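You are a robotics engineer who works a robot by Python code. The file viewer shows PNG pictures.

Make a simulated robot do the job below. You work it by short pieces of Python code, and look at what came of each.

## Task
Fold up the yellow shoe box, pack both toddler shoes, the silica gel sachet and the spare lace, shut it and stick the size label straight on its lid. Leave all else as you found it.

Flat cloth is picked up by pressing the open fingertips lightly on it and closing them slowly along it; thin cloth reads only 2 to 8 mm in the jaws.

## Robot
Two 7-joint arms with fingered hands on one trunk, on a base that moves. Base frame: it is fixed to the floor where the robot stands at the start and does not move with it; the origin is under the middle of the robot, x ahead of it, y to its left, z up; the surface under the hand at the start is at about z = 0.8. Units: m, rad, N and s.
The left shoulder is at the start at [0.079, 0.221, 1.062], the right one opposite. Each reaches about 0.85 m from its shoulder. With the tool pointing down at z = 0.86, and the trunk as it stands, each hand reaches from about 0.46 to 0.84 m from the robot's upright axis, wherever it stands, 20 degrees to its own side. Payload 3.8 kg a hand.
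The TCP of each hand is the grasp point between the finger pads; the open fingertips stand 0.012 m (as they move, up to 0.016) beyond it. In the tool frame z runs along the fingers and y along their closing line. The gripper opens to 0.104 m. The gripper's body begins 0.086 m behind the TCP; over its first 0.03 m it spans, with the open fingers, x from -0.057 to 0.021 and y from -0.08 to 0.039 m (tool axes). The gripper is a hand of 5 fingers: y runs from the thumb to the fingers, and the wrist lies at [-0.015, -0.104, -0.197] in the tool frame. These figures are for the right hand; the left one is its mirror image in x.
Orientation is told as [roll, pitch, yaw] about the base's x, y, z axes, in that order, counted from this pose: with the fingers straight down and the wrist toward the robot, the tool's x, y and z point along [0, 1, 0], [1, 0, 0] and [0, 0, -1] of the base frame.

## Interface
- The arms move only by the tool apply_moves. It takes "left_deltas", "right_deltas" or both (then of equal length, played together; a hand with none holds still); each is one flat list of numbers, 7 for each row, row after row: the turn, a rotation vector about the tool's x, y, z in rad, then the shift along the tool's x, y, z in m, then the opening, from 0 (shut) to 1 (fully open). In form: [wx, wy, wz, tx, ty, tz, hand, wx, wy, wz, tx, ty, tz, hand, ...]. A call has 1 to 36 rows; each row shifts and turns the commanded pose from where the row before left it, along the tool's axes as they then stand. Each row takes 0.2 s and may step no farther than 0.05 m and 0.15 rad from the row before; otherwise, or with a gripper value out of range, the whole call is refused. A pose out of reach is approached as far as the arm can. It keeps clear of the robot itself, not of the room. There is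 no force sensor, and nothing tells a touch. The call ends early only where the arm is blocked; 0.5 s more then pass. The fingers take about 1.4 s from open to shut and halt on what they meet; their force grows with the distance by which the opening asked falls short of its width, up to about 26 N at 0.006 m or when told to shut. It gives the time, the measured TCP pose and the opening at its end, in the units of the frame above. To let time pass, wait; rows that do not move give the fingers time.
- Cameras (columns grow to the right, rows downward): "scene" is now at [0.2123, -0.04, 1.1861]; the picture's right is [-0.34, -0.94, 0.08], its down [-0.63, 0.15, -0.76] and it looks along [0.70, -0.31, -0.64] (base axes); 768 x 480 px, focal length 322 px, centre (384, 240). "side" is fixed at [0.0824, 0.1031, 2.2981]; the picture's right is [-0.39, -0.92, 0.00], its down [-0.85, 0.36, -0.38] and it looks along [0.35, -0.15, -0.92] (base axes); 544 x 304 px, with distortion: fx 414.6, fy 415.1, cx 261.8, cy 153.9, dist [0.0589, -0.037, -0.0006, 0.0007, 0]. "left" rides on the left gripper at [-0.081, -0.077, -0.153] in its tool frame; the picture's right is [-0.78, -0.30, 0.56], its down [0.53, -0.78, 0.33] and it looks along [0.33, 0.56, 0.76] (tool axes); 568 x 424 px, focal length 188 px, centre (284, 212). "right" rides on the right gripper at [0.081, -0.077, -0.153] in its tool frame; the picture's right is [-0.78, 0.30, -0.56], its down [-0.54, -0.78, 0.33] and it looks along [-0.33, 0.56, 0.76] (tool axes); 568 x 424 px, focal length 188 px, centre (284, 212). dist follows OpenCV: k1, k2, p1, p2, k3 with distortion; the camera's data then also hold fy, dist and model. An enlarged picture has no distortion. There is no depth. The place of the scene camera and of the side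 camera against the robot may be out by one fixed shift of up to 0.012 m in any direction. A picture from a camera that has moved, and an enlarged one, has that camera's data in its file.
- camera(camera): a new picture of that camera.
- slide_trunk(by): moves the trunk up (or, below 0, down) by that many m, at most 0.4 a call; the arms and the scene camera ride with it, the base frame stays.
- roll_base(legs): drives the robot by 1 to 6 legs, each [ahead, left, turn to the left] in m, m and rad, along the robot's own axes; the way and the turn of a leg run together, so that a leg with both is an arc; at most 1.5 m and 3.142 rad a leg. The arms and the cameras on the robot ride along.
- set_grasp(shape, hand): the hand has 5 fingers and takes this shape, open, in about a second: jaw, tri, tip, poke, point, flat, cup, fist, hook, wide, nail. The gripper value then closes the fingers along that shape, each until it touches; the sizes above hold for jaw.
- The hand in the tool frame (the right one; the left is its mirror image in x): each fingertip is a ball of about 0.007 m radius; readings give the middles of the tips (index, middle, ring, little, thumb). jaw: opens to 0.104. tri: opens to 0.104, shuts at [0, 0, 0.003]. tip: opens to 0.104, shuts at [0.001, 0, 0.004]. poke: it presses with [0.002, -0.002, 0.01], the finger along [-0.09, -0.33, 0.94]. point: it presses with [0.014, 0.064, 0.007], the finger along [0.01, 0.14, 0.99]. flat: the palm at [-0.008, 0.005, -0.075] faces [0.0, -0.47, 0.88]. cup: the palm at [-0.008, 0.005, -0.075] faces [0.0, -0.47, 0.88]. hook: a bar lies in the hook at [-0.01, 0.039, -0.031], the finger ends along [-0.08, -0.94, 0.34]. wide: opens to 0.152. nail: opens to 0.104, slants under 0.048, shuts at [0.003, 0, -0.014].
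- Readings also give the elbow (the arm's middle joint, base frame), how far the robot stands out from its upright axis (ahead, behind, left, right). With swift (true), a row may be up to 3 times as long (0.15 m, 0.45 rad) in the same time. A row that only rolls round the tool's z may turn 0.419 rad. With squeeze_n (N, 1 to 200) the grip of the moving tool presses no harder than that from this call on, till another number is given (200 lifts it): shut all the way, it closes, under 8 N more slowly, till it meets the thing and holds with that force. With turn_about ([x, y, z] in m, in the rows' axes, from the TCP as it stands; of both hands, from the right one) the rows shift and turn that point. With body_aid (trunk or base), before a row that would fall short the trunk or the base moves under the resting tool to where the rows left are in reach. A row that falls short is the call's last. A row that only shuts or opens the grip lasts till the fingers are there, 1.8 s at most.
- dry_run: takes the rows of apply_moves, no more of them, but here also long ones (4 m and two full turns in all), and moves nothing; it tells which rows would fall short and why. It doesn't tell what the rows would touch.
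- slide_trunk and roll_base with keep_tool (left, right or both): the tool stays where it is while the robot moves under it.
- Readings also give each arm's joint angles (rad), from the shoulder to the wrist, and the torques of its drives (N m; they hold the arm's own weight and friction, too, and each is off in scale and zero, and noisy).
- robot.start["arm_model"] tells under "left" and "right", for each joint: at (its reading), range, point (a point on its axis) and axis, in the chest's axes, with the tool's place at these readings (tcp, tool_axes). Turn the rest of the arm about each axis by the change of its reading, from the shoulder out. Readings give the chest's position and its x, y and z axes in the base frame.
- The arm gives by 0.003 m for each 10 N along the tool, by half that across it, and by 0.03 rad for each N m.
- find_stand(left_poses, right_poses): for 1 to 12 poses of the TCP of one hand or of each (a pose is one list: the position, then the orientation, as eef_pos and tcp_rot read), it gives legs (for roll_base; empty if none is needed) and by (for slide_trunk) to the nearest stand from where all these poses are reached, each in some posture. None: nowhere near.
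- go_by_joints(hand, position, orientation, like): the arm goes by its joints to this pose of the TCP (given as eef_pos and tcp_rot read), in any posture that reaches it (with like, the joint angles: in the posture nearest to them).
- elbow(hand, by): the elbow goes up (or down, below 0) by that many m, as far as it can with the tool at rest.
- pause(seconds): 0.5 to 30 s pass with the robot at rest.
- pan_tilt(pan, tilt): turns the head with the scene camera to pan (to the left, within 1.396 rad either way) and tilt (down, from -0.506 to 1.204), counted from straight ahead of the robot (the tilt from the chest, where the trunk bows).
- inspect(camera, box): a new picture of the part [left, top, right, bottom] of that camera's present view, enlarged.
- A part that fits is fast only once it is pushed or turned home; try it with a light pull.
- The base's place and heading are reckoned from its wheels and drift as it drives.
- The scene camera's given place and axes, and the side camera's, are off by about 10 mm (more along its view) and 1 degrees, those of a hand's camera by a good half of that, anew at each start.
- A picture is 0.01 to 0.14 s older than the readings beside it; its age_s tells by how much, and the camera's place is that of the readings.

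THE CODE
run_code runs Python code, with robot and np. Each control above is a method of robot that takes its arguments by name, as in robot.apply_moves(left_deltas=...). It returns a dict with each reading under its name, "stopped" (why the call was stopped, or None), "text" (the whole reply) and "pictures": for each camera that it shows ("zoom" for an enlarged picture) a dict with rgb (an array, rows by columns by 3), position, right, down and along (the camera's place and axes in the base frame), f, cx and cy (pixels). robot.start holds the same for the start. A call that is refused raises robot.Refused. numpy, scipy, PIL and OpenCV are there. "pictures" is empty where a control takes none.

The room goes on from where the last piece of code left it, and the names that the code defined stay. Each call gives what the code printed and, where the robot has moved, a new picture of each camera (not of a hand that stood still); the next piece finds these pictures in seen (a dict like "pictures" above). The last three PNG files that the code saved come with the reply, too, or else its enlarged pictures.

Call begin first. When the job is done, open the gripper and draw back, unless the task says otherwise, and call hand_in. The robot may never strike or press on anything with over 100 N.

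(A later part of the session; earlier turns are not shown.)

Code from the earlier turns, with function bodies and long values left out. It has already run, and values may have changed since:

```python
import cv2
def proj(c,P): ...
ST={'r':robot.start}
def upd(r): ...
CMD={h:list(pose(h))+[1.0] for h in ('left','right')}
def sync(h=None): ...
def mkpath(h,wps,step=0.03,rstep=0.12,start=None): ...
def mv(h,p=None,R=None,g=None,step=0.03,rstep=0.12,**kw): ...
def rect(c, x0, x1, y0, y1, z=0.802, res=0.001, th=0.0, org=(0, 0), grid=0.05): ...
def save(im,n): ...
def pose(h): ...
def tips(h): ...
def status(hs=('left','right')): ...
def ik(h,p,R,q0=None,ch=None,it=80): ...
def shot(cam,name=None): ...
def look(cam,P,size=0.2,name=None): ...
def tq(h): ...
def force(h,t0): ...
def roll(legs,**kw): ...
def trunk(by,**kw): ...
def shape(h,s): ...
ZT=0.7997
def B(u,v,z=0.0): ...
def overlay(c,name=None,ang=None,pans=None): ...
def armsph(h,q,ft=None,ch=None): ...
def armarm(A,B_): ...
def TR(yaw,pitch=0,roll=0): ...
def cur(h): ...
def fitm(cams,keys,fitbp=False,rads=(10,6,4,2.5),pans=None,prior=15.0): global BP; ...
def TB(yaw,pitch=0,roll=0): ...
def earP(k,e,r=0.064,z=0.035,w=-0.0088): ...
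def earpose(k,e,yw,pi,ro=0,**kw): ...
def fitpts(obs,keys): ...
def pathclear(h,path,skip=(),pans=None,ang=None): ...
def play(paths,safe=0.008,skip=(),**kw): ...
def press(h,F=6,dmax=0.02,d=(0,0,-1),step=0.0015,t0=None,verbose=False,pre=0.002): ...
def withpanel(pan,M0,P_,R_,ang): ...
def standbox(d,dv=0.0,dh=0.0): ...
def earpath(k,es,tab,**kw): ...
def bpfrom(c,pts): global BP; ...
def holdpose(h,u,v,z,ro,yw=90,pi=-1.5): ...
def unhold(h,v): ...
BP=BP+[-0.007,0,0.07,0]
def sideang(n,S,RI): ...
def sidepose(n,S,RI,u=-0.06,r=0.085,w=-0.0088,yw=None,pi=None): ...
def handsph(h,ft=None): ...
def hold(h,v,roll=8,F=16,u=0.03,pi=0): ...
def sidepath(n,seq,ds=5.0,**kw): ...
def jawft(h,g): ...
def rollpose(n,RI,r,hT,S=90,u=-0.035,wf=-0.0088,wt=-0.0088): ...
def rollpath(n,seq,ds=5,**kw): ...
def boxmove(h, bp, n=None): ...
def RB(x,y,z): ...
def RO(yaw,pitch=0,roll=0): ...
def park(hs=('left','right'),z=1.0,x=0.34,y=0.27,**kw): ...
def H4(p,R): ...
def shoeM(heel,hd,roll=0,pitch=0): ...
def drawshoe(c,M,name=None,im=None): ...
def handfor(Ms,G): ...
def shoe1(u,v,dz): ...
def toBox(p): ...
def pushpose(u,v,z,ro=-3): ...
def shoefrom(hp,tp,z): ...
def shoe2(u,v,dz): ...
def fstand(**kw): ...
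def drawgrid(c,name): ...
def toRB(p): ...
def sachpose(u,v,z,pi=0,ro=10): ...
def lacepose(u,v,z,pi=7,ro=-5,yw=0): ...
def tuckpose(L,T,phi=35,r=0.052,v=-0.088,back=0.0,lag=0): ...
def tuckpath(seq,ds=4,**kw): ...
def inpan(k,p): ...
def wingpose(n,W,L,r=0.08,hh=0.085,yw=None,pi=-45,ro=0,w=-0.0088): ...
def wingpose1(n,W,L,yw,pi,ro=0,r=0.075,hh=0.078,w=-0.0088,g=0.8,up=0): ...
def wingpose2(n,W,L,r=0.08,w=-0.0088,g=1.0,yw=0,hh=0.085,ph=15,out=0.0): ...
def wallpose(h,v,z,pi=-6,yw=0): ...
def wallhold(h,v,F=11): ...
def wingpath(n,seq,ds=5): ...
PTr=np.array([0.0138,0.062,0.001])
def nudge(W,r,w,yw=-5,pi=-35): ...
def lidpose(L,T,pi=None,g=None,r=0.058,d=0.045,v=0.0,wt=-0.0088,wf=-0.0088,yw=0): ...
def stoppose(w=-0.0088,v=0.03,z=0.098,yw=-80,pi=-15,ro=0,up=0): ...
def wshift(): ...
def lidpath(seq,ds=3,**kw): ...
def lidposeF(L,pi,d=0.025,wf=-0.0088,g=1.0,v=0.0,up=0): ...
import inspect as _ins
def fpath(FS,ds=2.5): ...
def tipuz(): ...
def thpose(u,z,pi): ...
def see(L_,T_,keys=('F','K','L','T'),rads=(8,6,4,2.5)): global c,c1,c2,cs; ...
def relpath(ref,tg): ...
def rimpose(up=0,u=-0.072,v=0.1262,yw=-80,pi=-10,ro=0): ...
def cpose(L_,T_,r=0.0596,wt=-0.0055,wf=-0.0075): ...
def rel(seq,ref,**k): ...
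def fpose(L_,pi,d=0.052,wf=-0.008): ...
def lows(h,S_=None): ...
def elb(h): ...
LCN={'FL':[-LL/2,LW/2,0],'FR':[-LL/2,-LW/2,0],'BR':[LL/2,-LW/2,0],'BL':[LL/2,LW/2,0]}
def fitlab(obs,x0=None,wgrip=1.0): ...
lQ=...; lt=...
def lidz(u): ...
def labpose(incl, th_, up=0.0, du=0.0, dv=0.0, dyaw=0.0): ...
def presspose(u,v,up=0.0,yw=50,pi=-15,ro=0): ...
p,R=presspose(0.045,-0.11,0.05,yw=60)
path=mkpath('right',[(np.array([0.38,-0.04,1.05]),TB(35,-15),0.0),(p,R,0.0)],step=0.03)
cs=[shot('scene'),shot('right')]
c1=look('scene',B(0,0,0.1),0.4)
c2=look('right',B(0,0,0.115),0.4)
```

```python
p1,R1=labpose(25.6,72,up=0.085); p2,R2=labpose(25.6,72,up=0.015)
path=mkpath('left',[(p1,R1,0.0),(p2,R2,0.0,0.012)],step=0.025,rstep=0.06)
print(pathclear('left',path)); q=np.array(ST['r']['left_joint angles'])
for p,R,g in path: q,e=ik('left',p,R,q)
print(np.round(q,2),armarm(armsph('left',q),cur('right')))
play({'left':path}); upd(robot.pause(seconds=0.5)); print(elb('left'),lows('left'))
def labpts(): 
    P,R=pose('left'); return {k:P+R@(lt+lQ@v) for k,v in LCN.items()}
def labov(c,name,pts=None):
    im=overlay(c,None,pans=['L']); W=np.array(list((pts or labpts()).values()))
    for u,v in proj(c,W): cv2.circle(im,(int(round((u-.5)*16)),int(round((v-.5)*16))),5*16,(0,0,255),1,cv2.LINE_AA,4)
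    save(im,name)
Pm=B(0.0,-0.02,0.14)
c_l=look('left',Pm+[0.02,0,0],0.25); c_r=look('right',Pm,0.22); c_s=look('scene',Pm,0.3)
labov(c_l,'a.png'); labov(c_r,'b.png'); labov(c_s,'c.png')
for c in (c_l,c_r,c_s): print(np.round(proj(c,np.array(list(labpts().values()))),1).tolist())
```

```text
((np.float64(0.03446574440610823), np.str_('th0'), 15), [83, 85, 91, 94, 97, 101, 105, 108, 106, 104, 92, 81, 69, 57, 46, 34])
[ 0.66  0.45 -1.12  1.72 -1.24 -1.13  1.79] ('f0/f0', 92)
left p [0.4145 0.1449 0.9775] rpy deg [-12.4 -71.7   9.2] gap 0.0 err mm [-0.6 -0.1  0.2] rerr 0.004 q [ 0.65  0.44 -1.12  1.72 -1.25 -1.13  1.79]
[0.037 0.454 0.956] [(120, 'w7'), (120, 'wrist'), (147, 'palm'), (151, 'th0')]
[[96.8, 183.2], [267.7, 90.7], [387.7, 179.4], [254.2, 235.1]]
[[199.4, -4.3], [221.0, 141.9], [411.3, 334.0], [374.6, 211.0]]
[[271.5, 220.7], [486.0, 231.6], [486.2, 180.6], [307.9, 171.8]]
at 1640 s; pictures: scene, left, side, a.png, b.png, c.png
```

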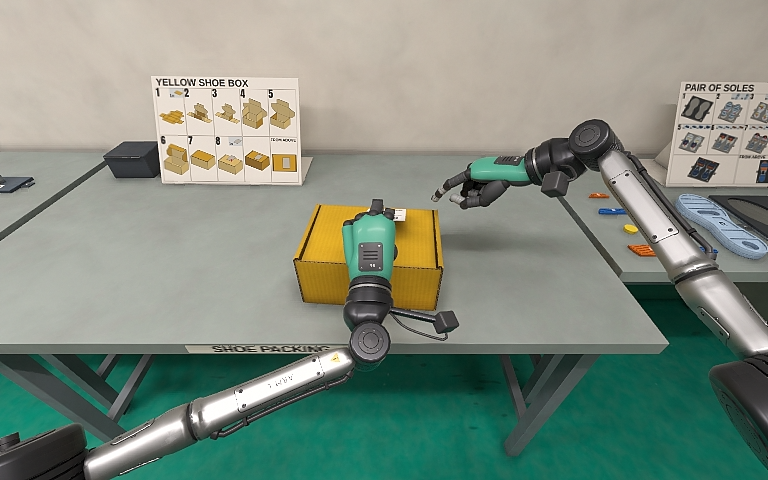

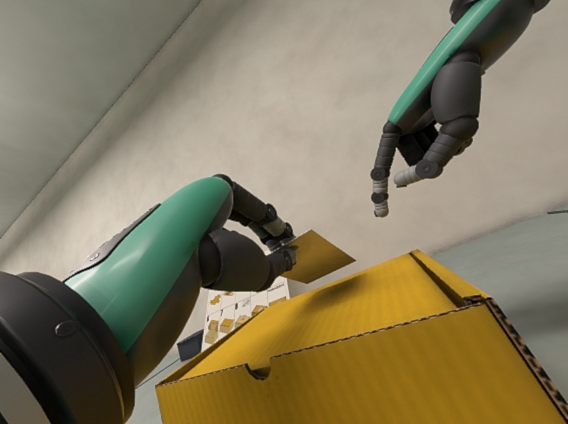

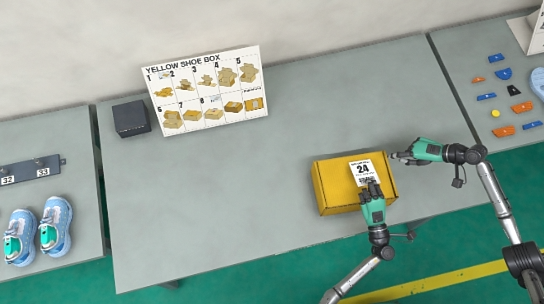

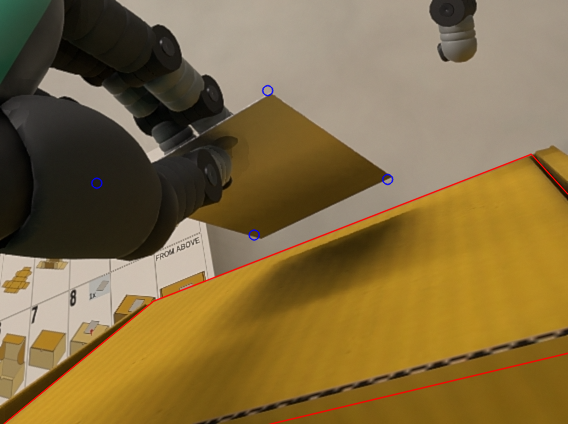

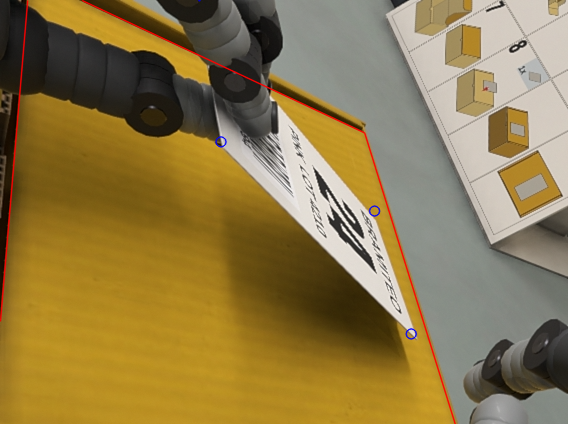

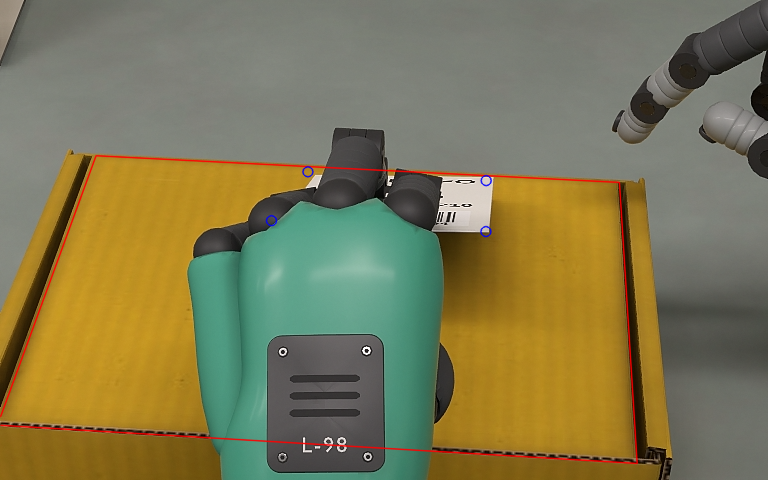

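```python
lt,lQ=fitlab([(c_l,'FR',272,94,1),(c_l,'BR',391,177,1),(c_l,'BL',260,238,1),(c_r,'FR',219,142,1),(c_r,'BR',414,331,1),(c_r,'BL',371,212,1),(c_s,'BR',494,177,0.5),(c_s,'FR',490,233,0.5),(c_s,'BL',316,175,0.5)])
def labbox():
    pts=labpts(); o={k:toBox(v) for k,v in pts.items()}
    far=(o['BR']+o['BL'])/2; e=o['BL']-o['BR']; l=(o['BR']+o['BL']-o['FR']-o['FL'])/2
    print('far',np.round(far,4),'above lid',round(far[2]-lidz(far[0]),4),'edge yaw',round(-np.degrees(np.arctan2(e[0],e[1])),2),'edge roll',round(np.degrees(np.arctan2(e[2],e[1])),2),'long yaw',round(np.degrees(np.arctan2(l[1],l[0])),2),'incl',round(np.degrees(np.arctan2(-l[2],l[0])),1))
labbox()
c_d=look('side',B(0,0,0.12),0.36,'a.png')
im=rect(c_d,-0.14,0.14,-0.2,0.16,z=ZT+0.116,res=0.0005,th=BP[2],org=BP[:2],grid=0); save(im,'b.png')
```

```text
res mm [-0.9 -1.3 -0.7 -0.2 -1.1 -0.5  0.1  0.6 -0.2  1.5  0.7  0.9 -0.8  0.3 -0.4  0.  -0.9 -0.   1.3]
t [ 0.0017 -0.0074  0.0465] rot deg [ 6.91 -0.59  2.45] grip in label [-0.044  -0.0013  0.0013]
far [ 0.0564 -0.0215  0.1335] above lid 0.0165 edge yaw 0.44 edge roll -1.8 long yaw -0.39 incl 24.8
at 1640 s; pictures: a.png, b.png
```

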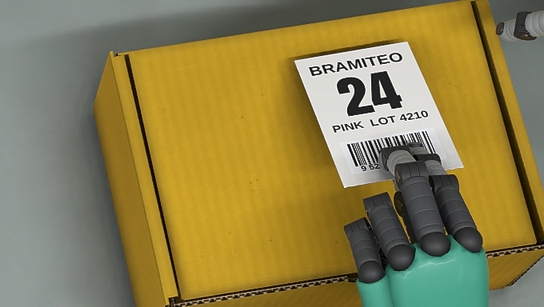

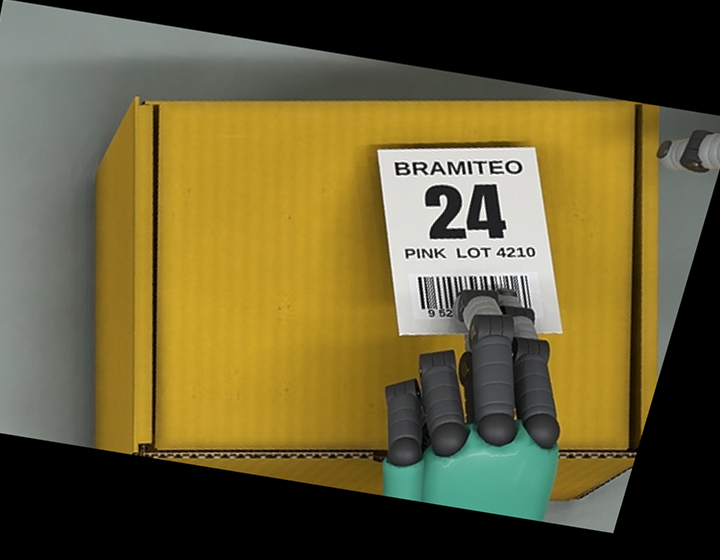

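```python
p2,R2=labpose(25.6,72,up=0.004)
play({'left':mkpath('left',[(p2,R2,0.0)],step=0.004,rstep=0.02)}); upd(robot.pause(seconds=0.5))
labbox()
Pm=B(0.0,-0.02,0.13)
c_l=look('left',Pm+[0.02,0,0],0.22); c_r=look('right',Pm,0.2); c_s=look('scene',Pm,0.3); c_d=look('side',B(0,0,0.12),0.36)
save(c_l['rgb'],'a.png'); save(c_r['rgb'],'b.png'); save(rect(c_d,-0.12,0.12,-0.18,0.12,z=ZT+0.12,res=0.0004,th=BP[2],org=BP[:2],grid=0),'c.png')
for c in (c_l,c_r,c_s): print(np.round(proj(c,np.array(list(labpts().values()))),1).tolist())
```

```text
left p [0.4137 0.1457 0.9687] rpy deg [ -5.9 -71.3   2.6] gap 0.0 err mm [-2.2  0.   1.2] rerr 0.003 q [ 0.65  0.46 -1.12  1.71 -1.25 -1.11  1.78]
far [ 0.0549 -0.02    0.1235] above lid 0.0066 edge yaw 0.0 edge roll 0.16 long yaw 0.08 incl 25.5
[[67.3, 186.7], [262.9, 74.2], [398.1, 171.8], [247.1, 240.3]]
[[186.1, -24.9], [205.9, 142.3], [424.1, 344.9], [385.9, 206.1]]
[[269.4, 226.2], [486.1, 238.3], [486.0, 182.6], [305.6, 172.8]]
at 1641 s; pictures: scene, left, side, a.png, b.png, c.png
```

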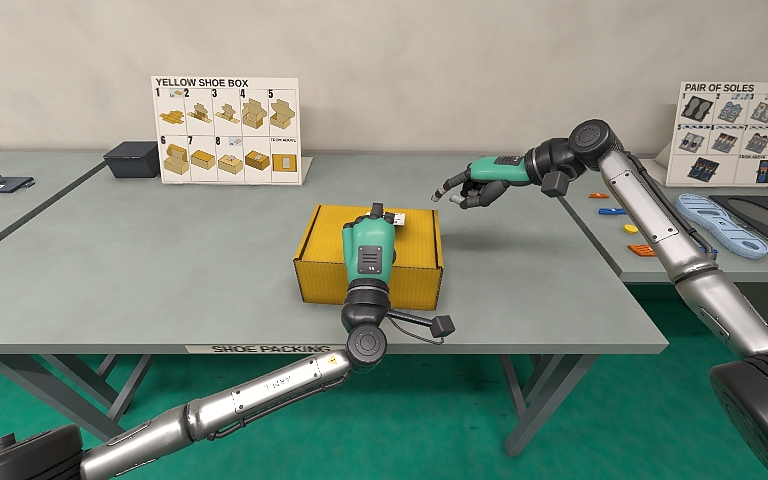

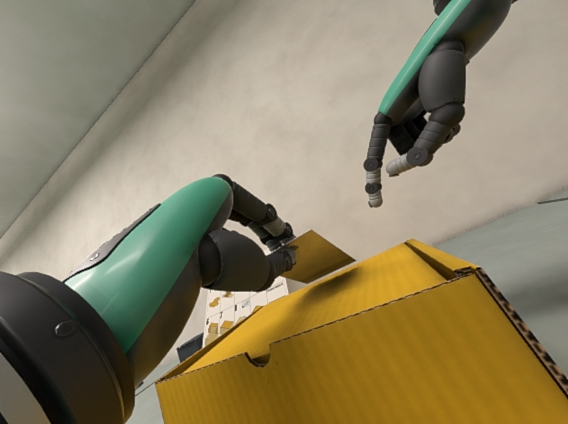

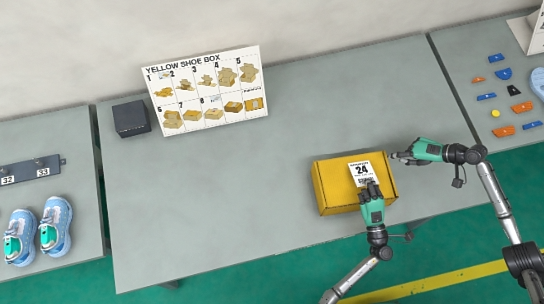

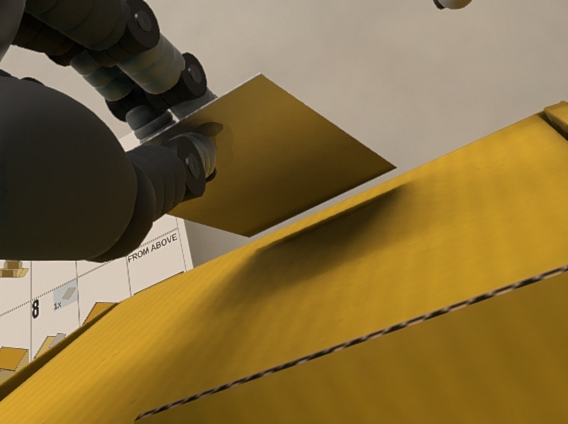

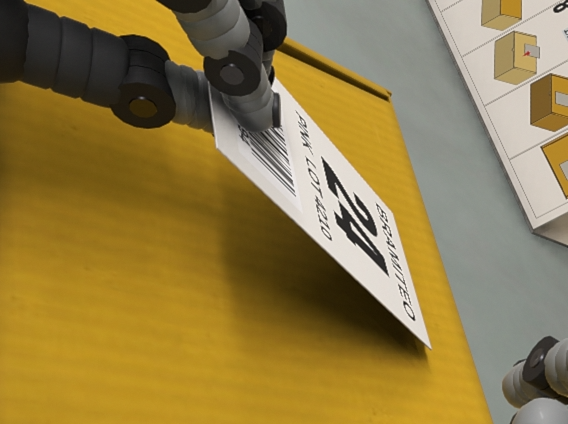

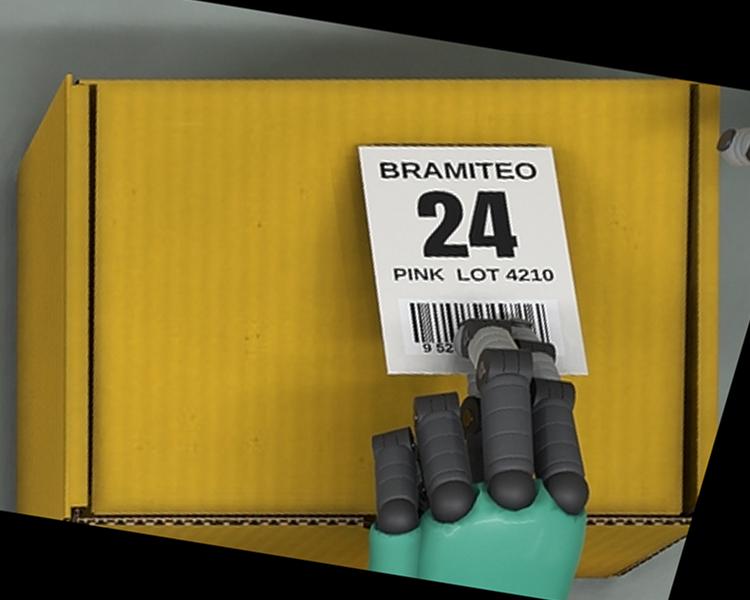

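```python
DU,DV=-0.002,0.002
seq=[labpose(25.6,72,0.003,DU,DV),labpose(25.6,72,0.0,DU,DV),labpose(21,71,0,DU,DV),labpose(17,69.5,0,DU,DV),labpose(13,67,0,DU,DV)]
path=mkpath('left',[(p,R,0.0) for p,R in seq],step=0.002,rstep=0.02); print(pathclear('left',path))
tl0=tq('left')
play({'left':path},safe=0.003); upd(robot.pause(seconds=0.5)); print(force('left',tl0))
def top(name='c.png',z=0.1165):
    global c_d
    c_d=look('side',B(0,0,0.12),0.36); im=rect(c_d,-0.12,0.12,-0.18,0.12,z=ZT+z,res=0.0004,th=BP[2],org=BP[:2],grid=0); save(im,name); return im
c_l=look('left',Pm+[0.01,0,0],0.22,'a.png'); c_r=look('right',Pm+[-0.02,0,0],0.24,'b.png'); top();
```

```text
((np.float64(0.00841572588259213), np.str_('th0'), 16), [26, 26, 24, 23, 21, 20, 19, 18, 16, 15, 14, 13, 12, 11, 10, 9, 8])
left p [0.4046 0.1494 0.9441] rpy deg [ -5.4 -66.2   2.2] gap 0.0 err mm [-2.   1.1  1.2] rerr 0.005 q [ 0.62  0.47 -1.13  1.74 -1.17 -1.11  1.74]
[0.3783 0.1127 0.1582]
at 1646 s; pictures: scene, left, side, a.png, b.png, c.png
```

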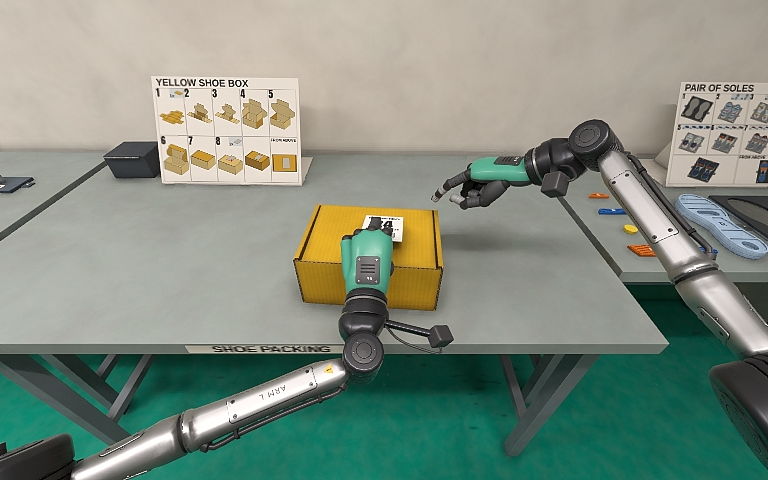

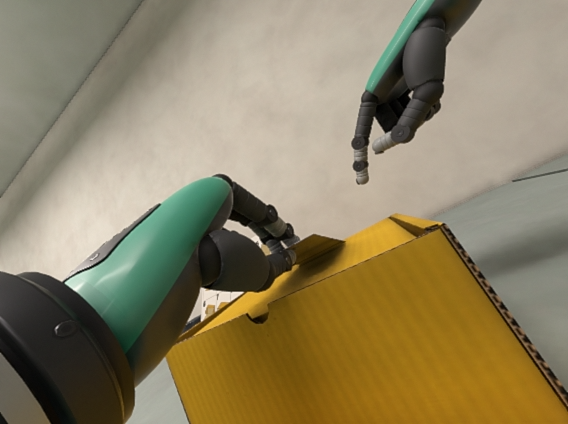

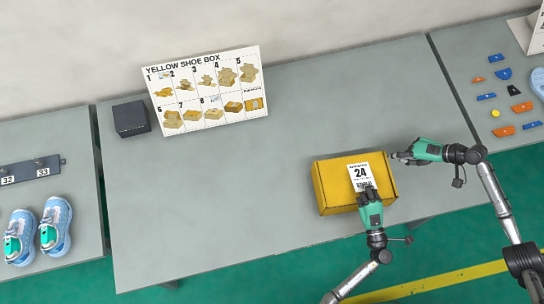

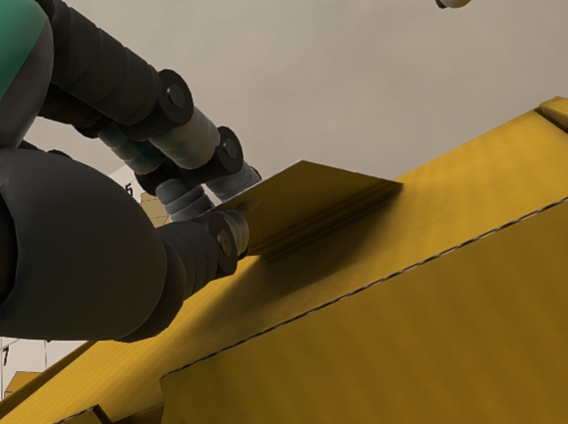

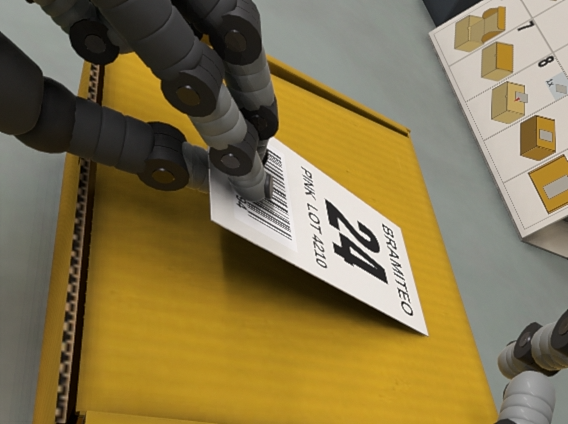

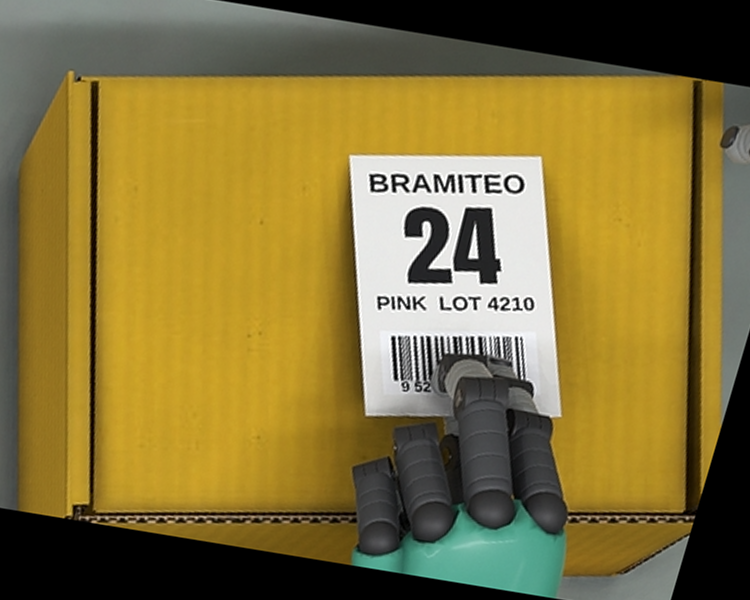

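```python
seq=[labpose(10.8,65,0,DU,DV)]
path=mkpath('left',[(p,R,0.0) for p,R in seq],step=0.0015,rstep=0.015); print(pathclear('left',path))
play({'left':path},safe=0.002); print(force('left',tl0))
p1,R=presspose(0.047,-0.02,0.03,yw=60); p2,_=presspose(0.047,-0.02,0.008,yw=60)
path=mkpath('right',[(p1,R,0.0),(p2,R,0.0,0.008)],step=0.02)
q=np.array(ST['r']['right_joint angles'])
for p_,R_,g_ in path: q,e=ik('right',p_,R_,q)
print(armarm(armsph('right',q),cur('left')),pathclear('right',path))
play({'right':path},safe=0.004); upd(robot.pause(seconds=0.5))
print(np.round(toBox(tips('right')[0]),4))
c_l=look('left',Pm+[0.03,0,0],0.22,'a.png'); c_s=look('scene',Pm,0.3,'b.png'); top();
```

```text
((np.float64(0.007081356545662276), np.str_('th0'), 2), [7, 7, 7])
left p [0.406  0.1481 0.9416] rpy deg [ -4.1 -64.5   0.9] gap 0.0 err mm [ 0.3 -0.3  2.3] rerr 0.005 q [ 0.62  0.48 -1.12  1.75 -1.13 -1.1   1.7 ]
[0.3259 0.2153 0.2424]
('th/f0', 50) ((np.float64(0.009023124293313398), np.str_('f0'), 7), [47, 43, 39, 35, 31, 23, 16, 9])
right p [0.4742 0.0836 0.916 ] rpy deg [  0.  -15.   55.5] gap 0.0 err mm [-2.  -0.1 -0.2] rerr 0.001 q [ 1.05  0.19 -0.61  1.01  1.18 -1.07 -0.75]
[ 0.0454 -0.0198  0.1334]
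at 1649 s; pictures: scene, right, left, side, a.png, b.png, c.png
```

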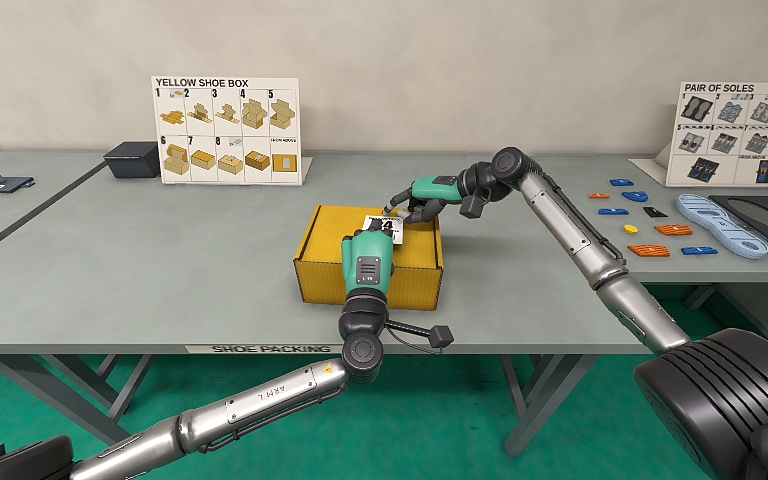

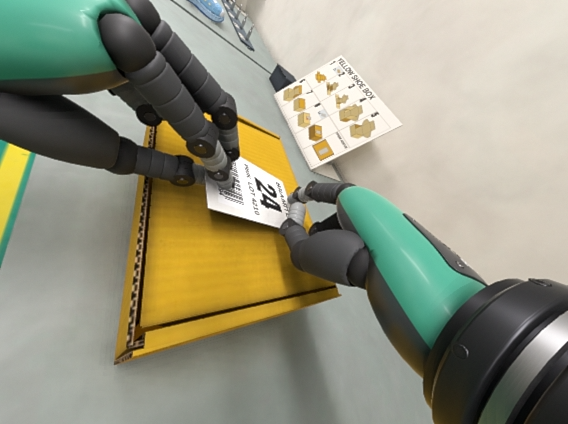

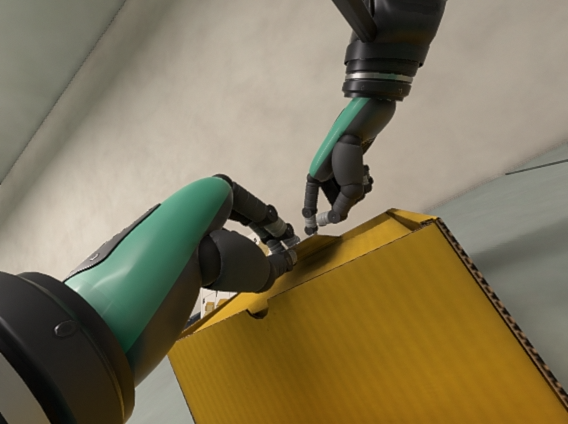

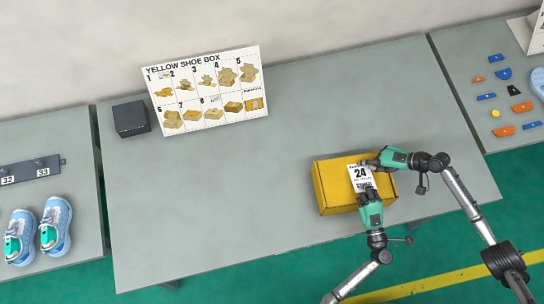

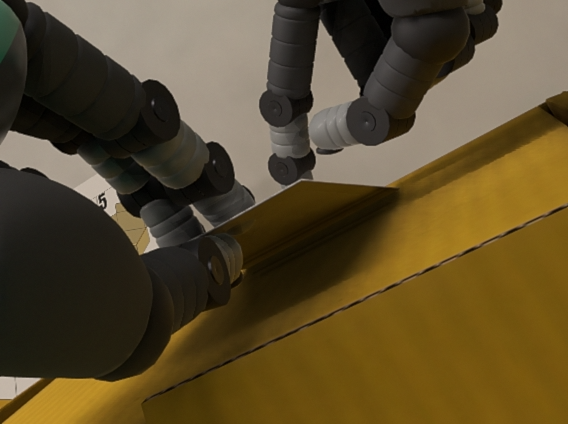

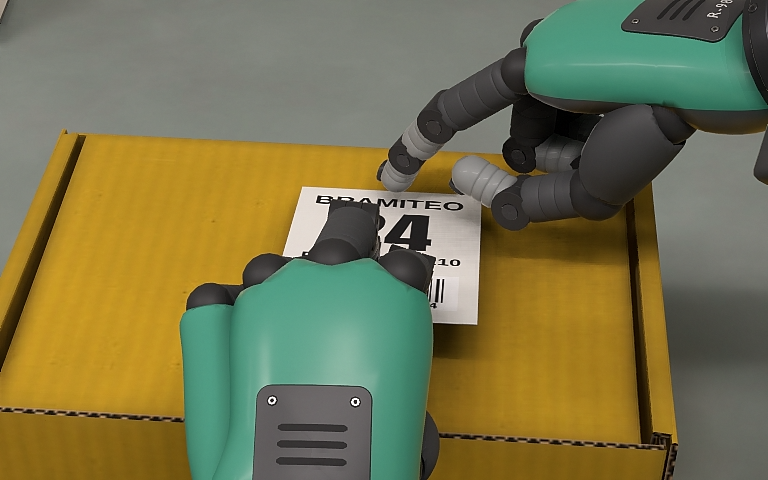

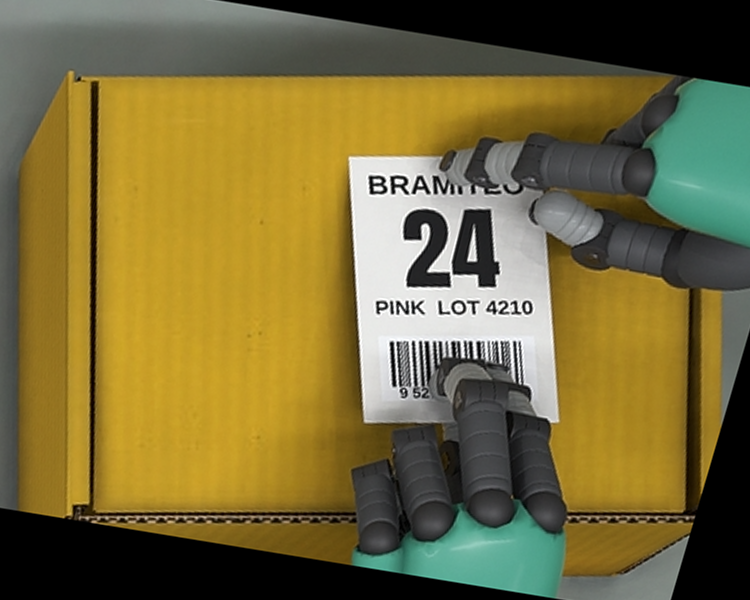

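```python
mv('right',CMD['right'][0]+[-0.002,0,-0.002],safe=None,quiet=True)
tr0=press('right',F=4,dmax=0.011,step=0.001,verbose=True,pre=0.002)
print(np.round(toBox(tips('right')[0]),4),force('left',tl0))
c_l=look('left',Pm+[0.03,0,0],0.22,'a.png'); c_r=look('right',Pm,0.22,'b.png'); top();
```

```text
0.001 [-1.5  0.4 -0.7] [ 0.6  0.7 -0.6]
0.002 [-1.2  0.1 -0.2] [ 0.2  0.3 -0.3]
0.003 [-1.5  0.1 -0.4] [0.5 0.4 0.3]
0.004 [-1.1 -0.5  0. ] [0.6 0.7 1.5]
0.005 [-2.2  0.4  0.8] [0.7 1.  2.8]
0.006 [-1.7  0.4  1.3] [0.9 1.4 3.2]
0.007 [-0.8  1.8  1.4] [0.1 1.1 4.3]
press right s 0.007 p [0.4734 0.0855 0.9066] err [-0.8  1.8  1.4] f [0.1 1.1 4.3]
[ 0.0444 -0.0181  0.1244] [ 0.9233  0.0533 -0.3628]
at 1655 s; pictures: scene, right, side, a.png, b.png, c.png
```

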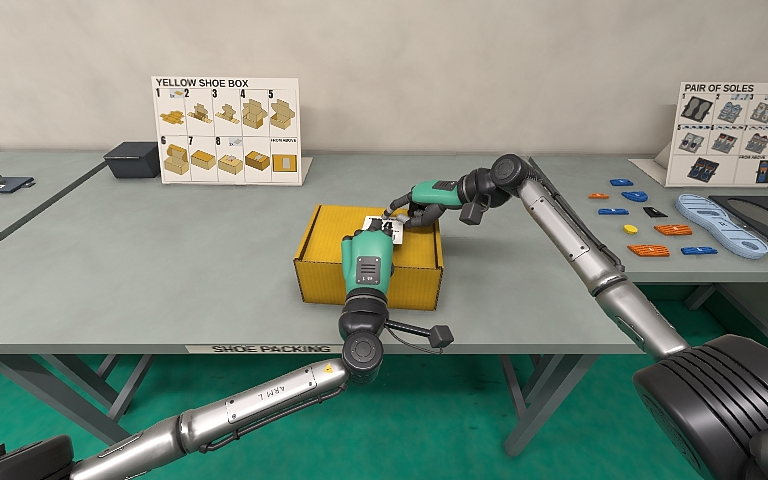

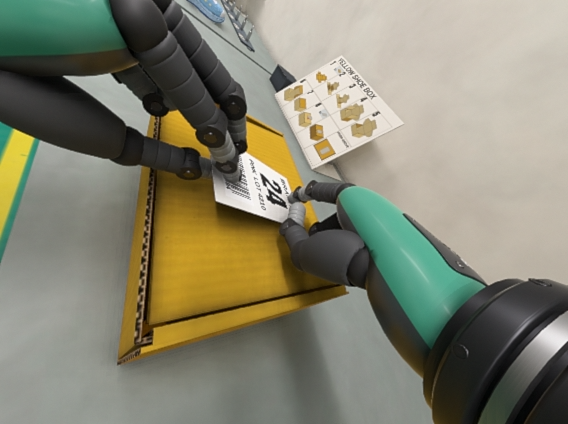

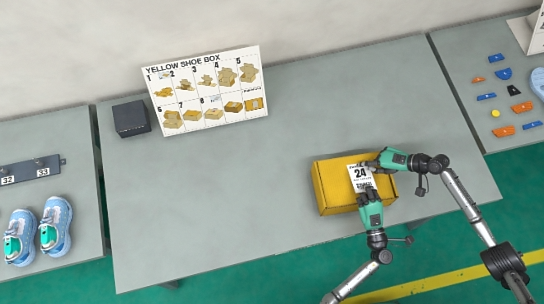

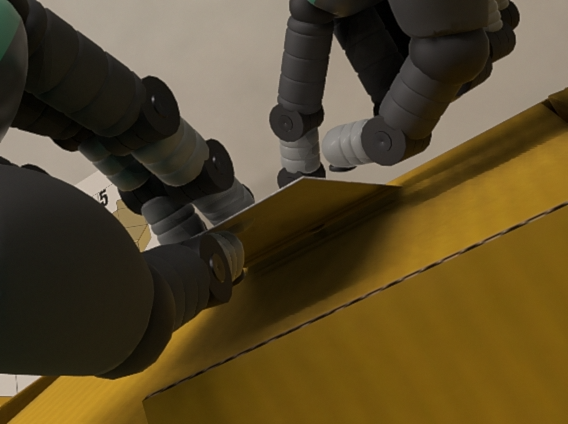

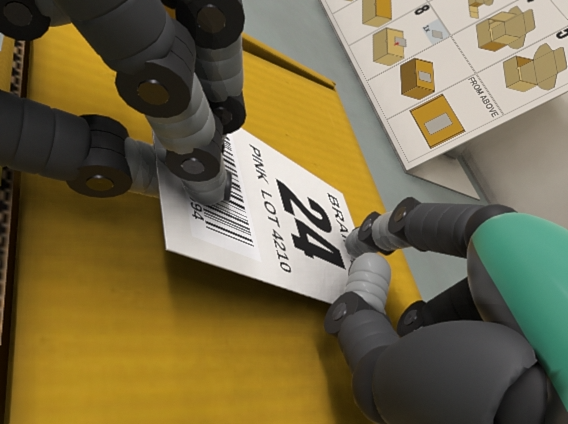

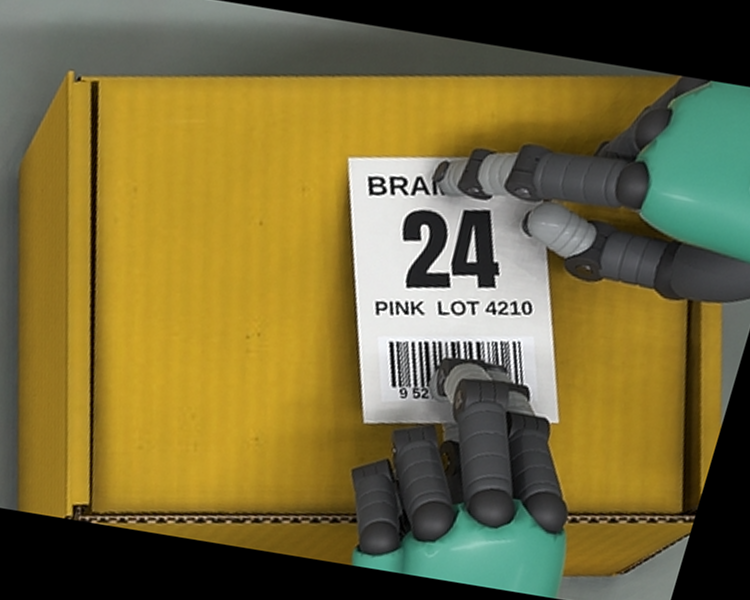

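```python
p,R,g=CMD['left']
play({'left':[(p+[0,0,0.001],R,0.11)]},safe=None); upd(robot.pause(seconds=0.7))
print(np.round([toBox(t) for t in np.array(tips('left'))[[0,1,4]]],4),force('left',tl0),force('right',tr0))
ub=np.array([np.cos(BP[2]),np.sin(BP[2]),0])
p=CMD['left'][0].copy(); pr,Rr,gr=CMD['right']
n=12
play({'left':[(p-ub*0.002*i,R,0.11) for i in range(1,n+1)],'right':[(pr+[0,0,-0.0015*min(i/8,1)],Rr,gr) for i in range(1,n+1)]},safe=None); upd(robot.pause(seconds=0.7))
print(np.round([toBox(t) for t in np.array(tips('left'))[[0,1,4]]],4),force('left',tl0),force('right',tr0))
c_l=look('left',Pm+[0.0,0,0],0.22,'a.png'); c_r=look('right',Pm,0.22,'b.png'); top();
```

```text
left p [0.405  0.1478 0.9418] rpy deg [ -4.1 -64.4   0.9] gap 0.0153 err mm [-0.8 -0.7  1.5] rerr 0.004 q [ 0.62  0.48 -1.12  1.75 -1.13 -1.1   1.7 ]
[[-0.0375 -0.0297  0.1533]
 [-0.0394 -0.0117  0.1528]
 [-0.0514 -0.0215  0.1277]] [ 0.425   0.2329 -0.5069] [1.1846 1.9714 3.3491]
left p [0.3806 0.1505 0.9415] rpy deg [ -4.1 -64.5   0.9] gap 0.013 err mm [-1.2  0.2  1.2] rerr 0.005 q [ 0.57  0.51 -1.13  1.84 -1.15 -1.14  1.68]
right p [0.473  0.0848 0.9048] rpy deg [  0.  -15.5  55.5] gap 0.0959 err mm [-1.2  1.1  1.1] rerr 0.008 q [ 1.03  0.18 -0.6   1.    1.19 -1.05 -0.78]
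[[-0.0619 -0.0288  0.153 ]
 [-0.0639 -0.0109  0.1525]
 [-0.0754 -0.0197  0.1284]] [ 0.9792  0.172  -0.0973] [0.1671 0.8081 3.1184]
at 1661 s; pictures: scene, right, left, side, a.png, b.png, c.png
```

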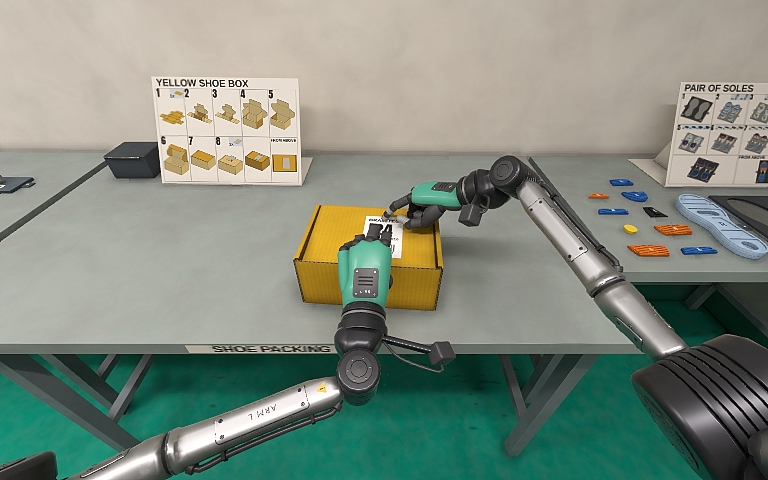

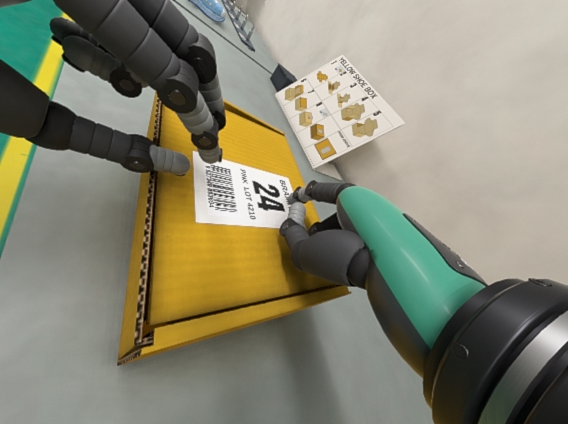

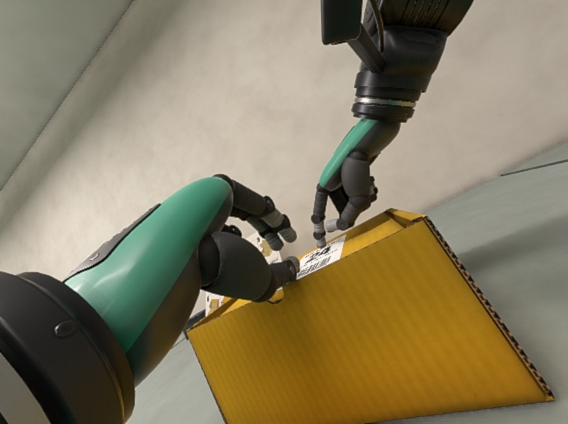

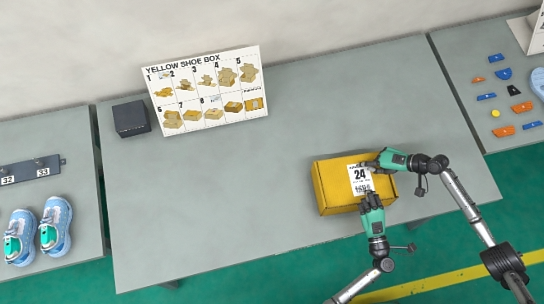

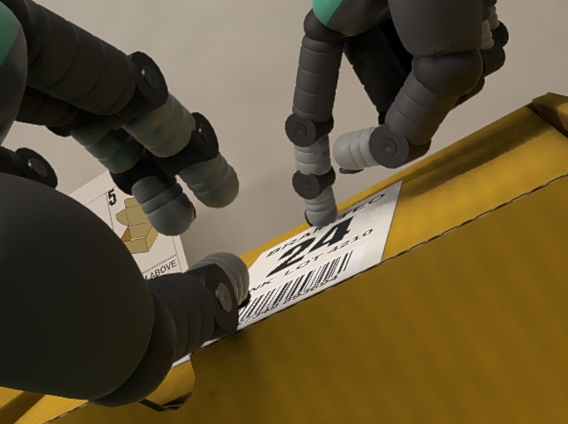

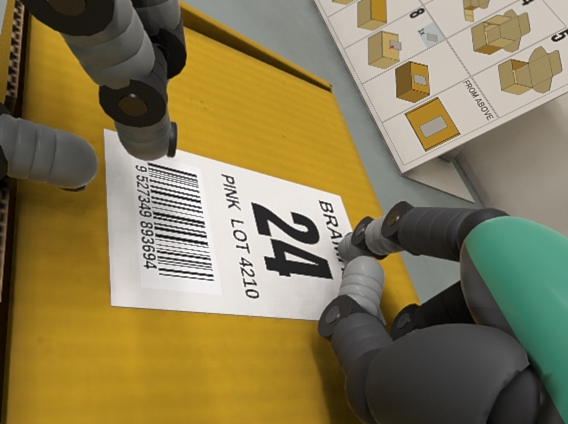

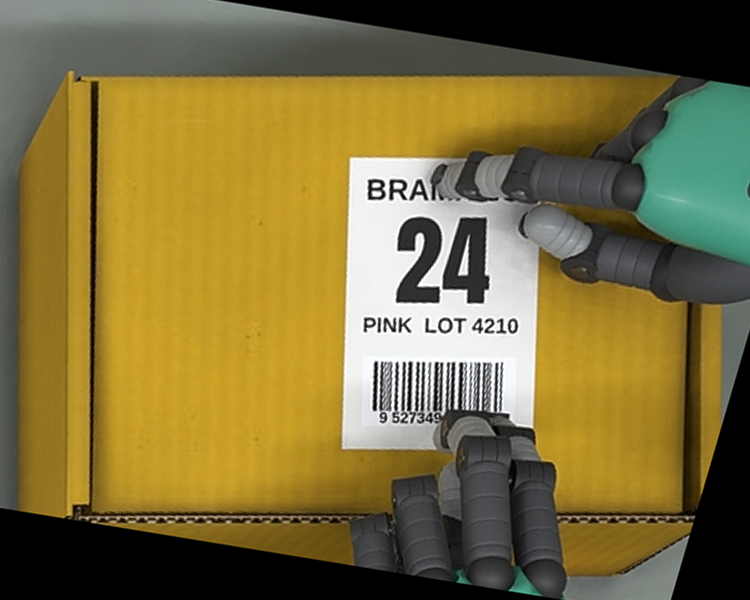

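```python
p,R,g=CMD['left']
path=mkpath('left',[(p-ub*0.012+[0,0,0.012],R,0.11,0.005),(p-ub*0.02+[0,0.0,0.06],R,0.3,0.015),(np.array([0.38,0.36,1.03]),TB(0,-55),0.6,0.03)],rstep=0.06)
play({'left':path},safe=0.003); print(elb('left'),lows('left'))
press('right',F=8,dmax=0.006,step=0.001,t0=tr0,verbose=True); upd(robot.pause(seconds=1.5))
print(np.round(toBox(tips('right')[0]),4))
p,R,g=CMD['right']; play({'right':mkpath('right',[(p+[0,0,0.02],R,g)],step=0.004)},safe=None)
c_s=look('scene',Pm,0.35,'a.png'); c_r=look('right',Pm,0.25,'b.png'); top();
```

```text
Traceback (most recent call last):
  File "code293", line 3, in <module>
    play({'left':path},safe=0.003); print(elb('left'),lows('left'))
    ~~~~^^^^^^^^^^^^^^^^^^^^^^^^^^
  File "code79", line 15, in play
    if w[0]<safe: raise Short('clearance %s %s row %d: %s'%(h,w[1],w[2],out))
                  ^^^^^^^^^^^^^^^^^^^^^^^^^^^^^^^^^^^^^^^^^^^^^^^^^^^^^^^^^^^
Short: clearance left th row 0: [2, 6, 8, 12, 23, 35, 48, 60, 63, 67, 71, 75, 79, 82, 92, 107]
at 1661 s; pictures: none, as the robot has not moved
```

```python
play({'left':path},safe=0.001); print(elb('left'),lows('left'))
press('right',F=8,dmax=0.006,step=0.001,t0=tr0,verbose=True); upd(robot.pause(seconds=1.5))
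print(np.round(toBox(tips('right')[0]),4))
p,R,g=CMD['right']; play({'right':mkpath('right',[(p+[0,0,0.02],R,g)],step=0.004)},safe=None)
c_s=look('scene',Pm,0.35,'a.png'); c_r=look('right',Pm,0.25,'b.png'); top();
```

```text
left p [0.3782 0.3611 1.0301] rpy deg [  0.1 -55.   -4.5] gap 0.0602 err mm [-1.8  1.1  0.1] rerr 0.001 q [ 0.47  1.34 -0.74  2.29 -0.56 -0.88  1.76]
[-0.054  0.64   1.11 ] [(187, 'th'), (196, 'th0'), (247, 'f2'), (250, 'f0')]
0.001 [-1.1  1.1  2. ] [0.5 0.8 3.4]
0.002 [-0.6  0.4  1.5] [0.4 1.  3.3]
0.003 [-1.   0.4  1.8] [0.4 0.9 5.3]
0.004 [-1.5  0.6  2.7] [0.7 1.5 6.8]
0.005 [-1.2  1.5  4.2] [0.9 0.9 7.7]
0.006 [-1.3  1.2  4.9] [1.4 1.3 8.4]
press right s 0.006 p [0.4729 0.0849 0.9026] err [-1.3  1.2  4.9] f [1.4 1.3 8.4]
[ 0.0435 -0.0178  0.1216]
right p [0.4733 0.0847 0.9166] rpy deg [ -0.1 -15.1  55.3] gap 0.0001 err mm [-0.9  1.  -1.1] rerr 0.005 q [ 1.05  0.19 -0.6   1.02  1.18 -1.07 -0.74]
at 1670 s; pictures: scene, right, left, side, a.png, b.png, c.png
```

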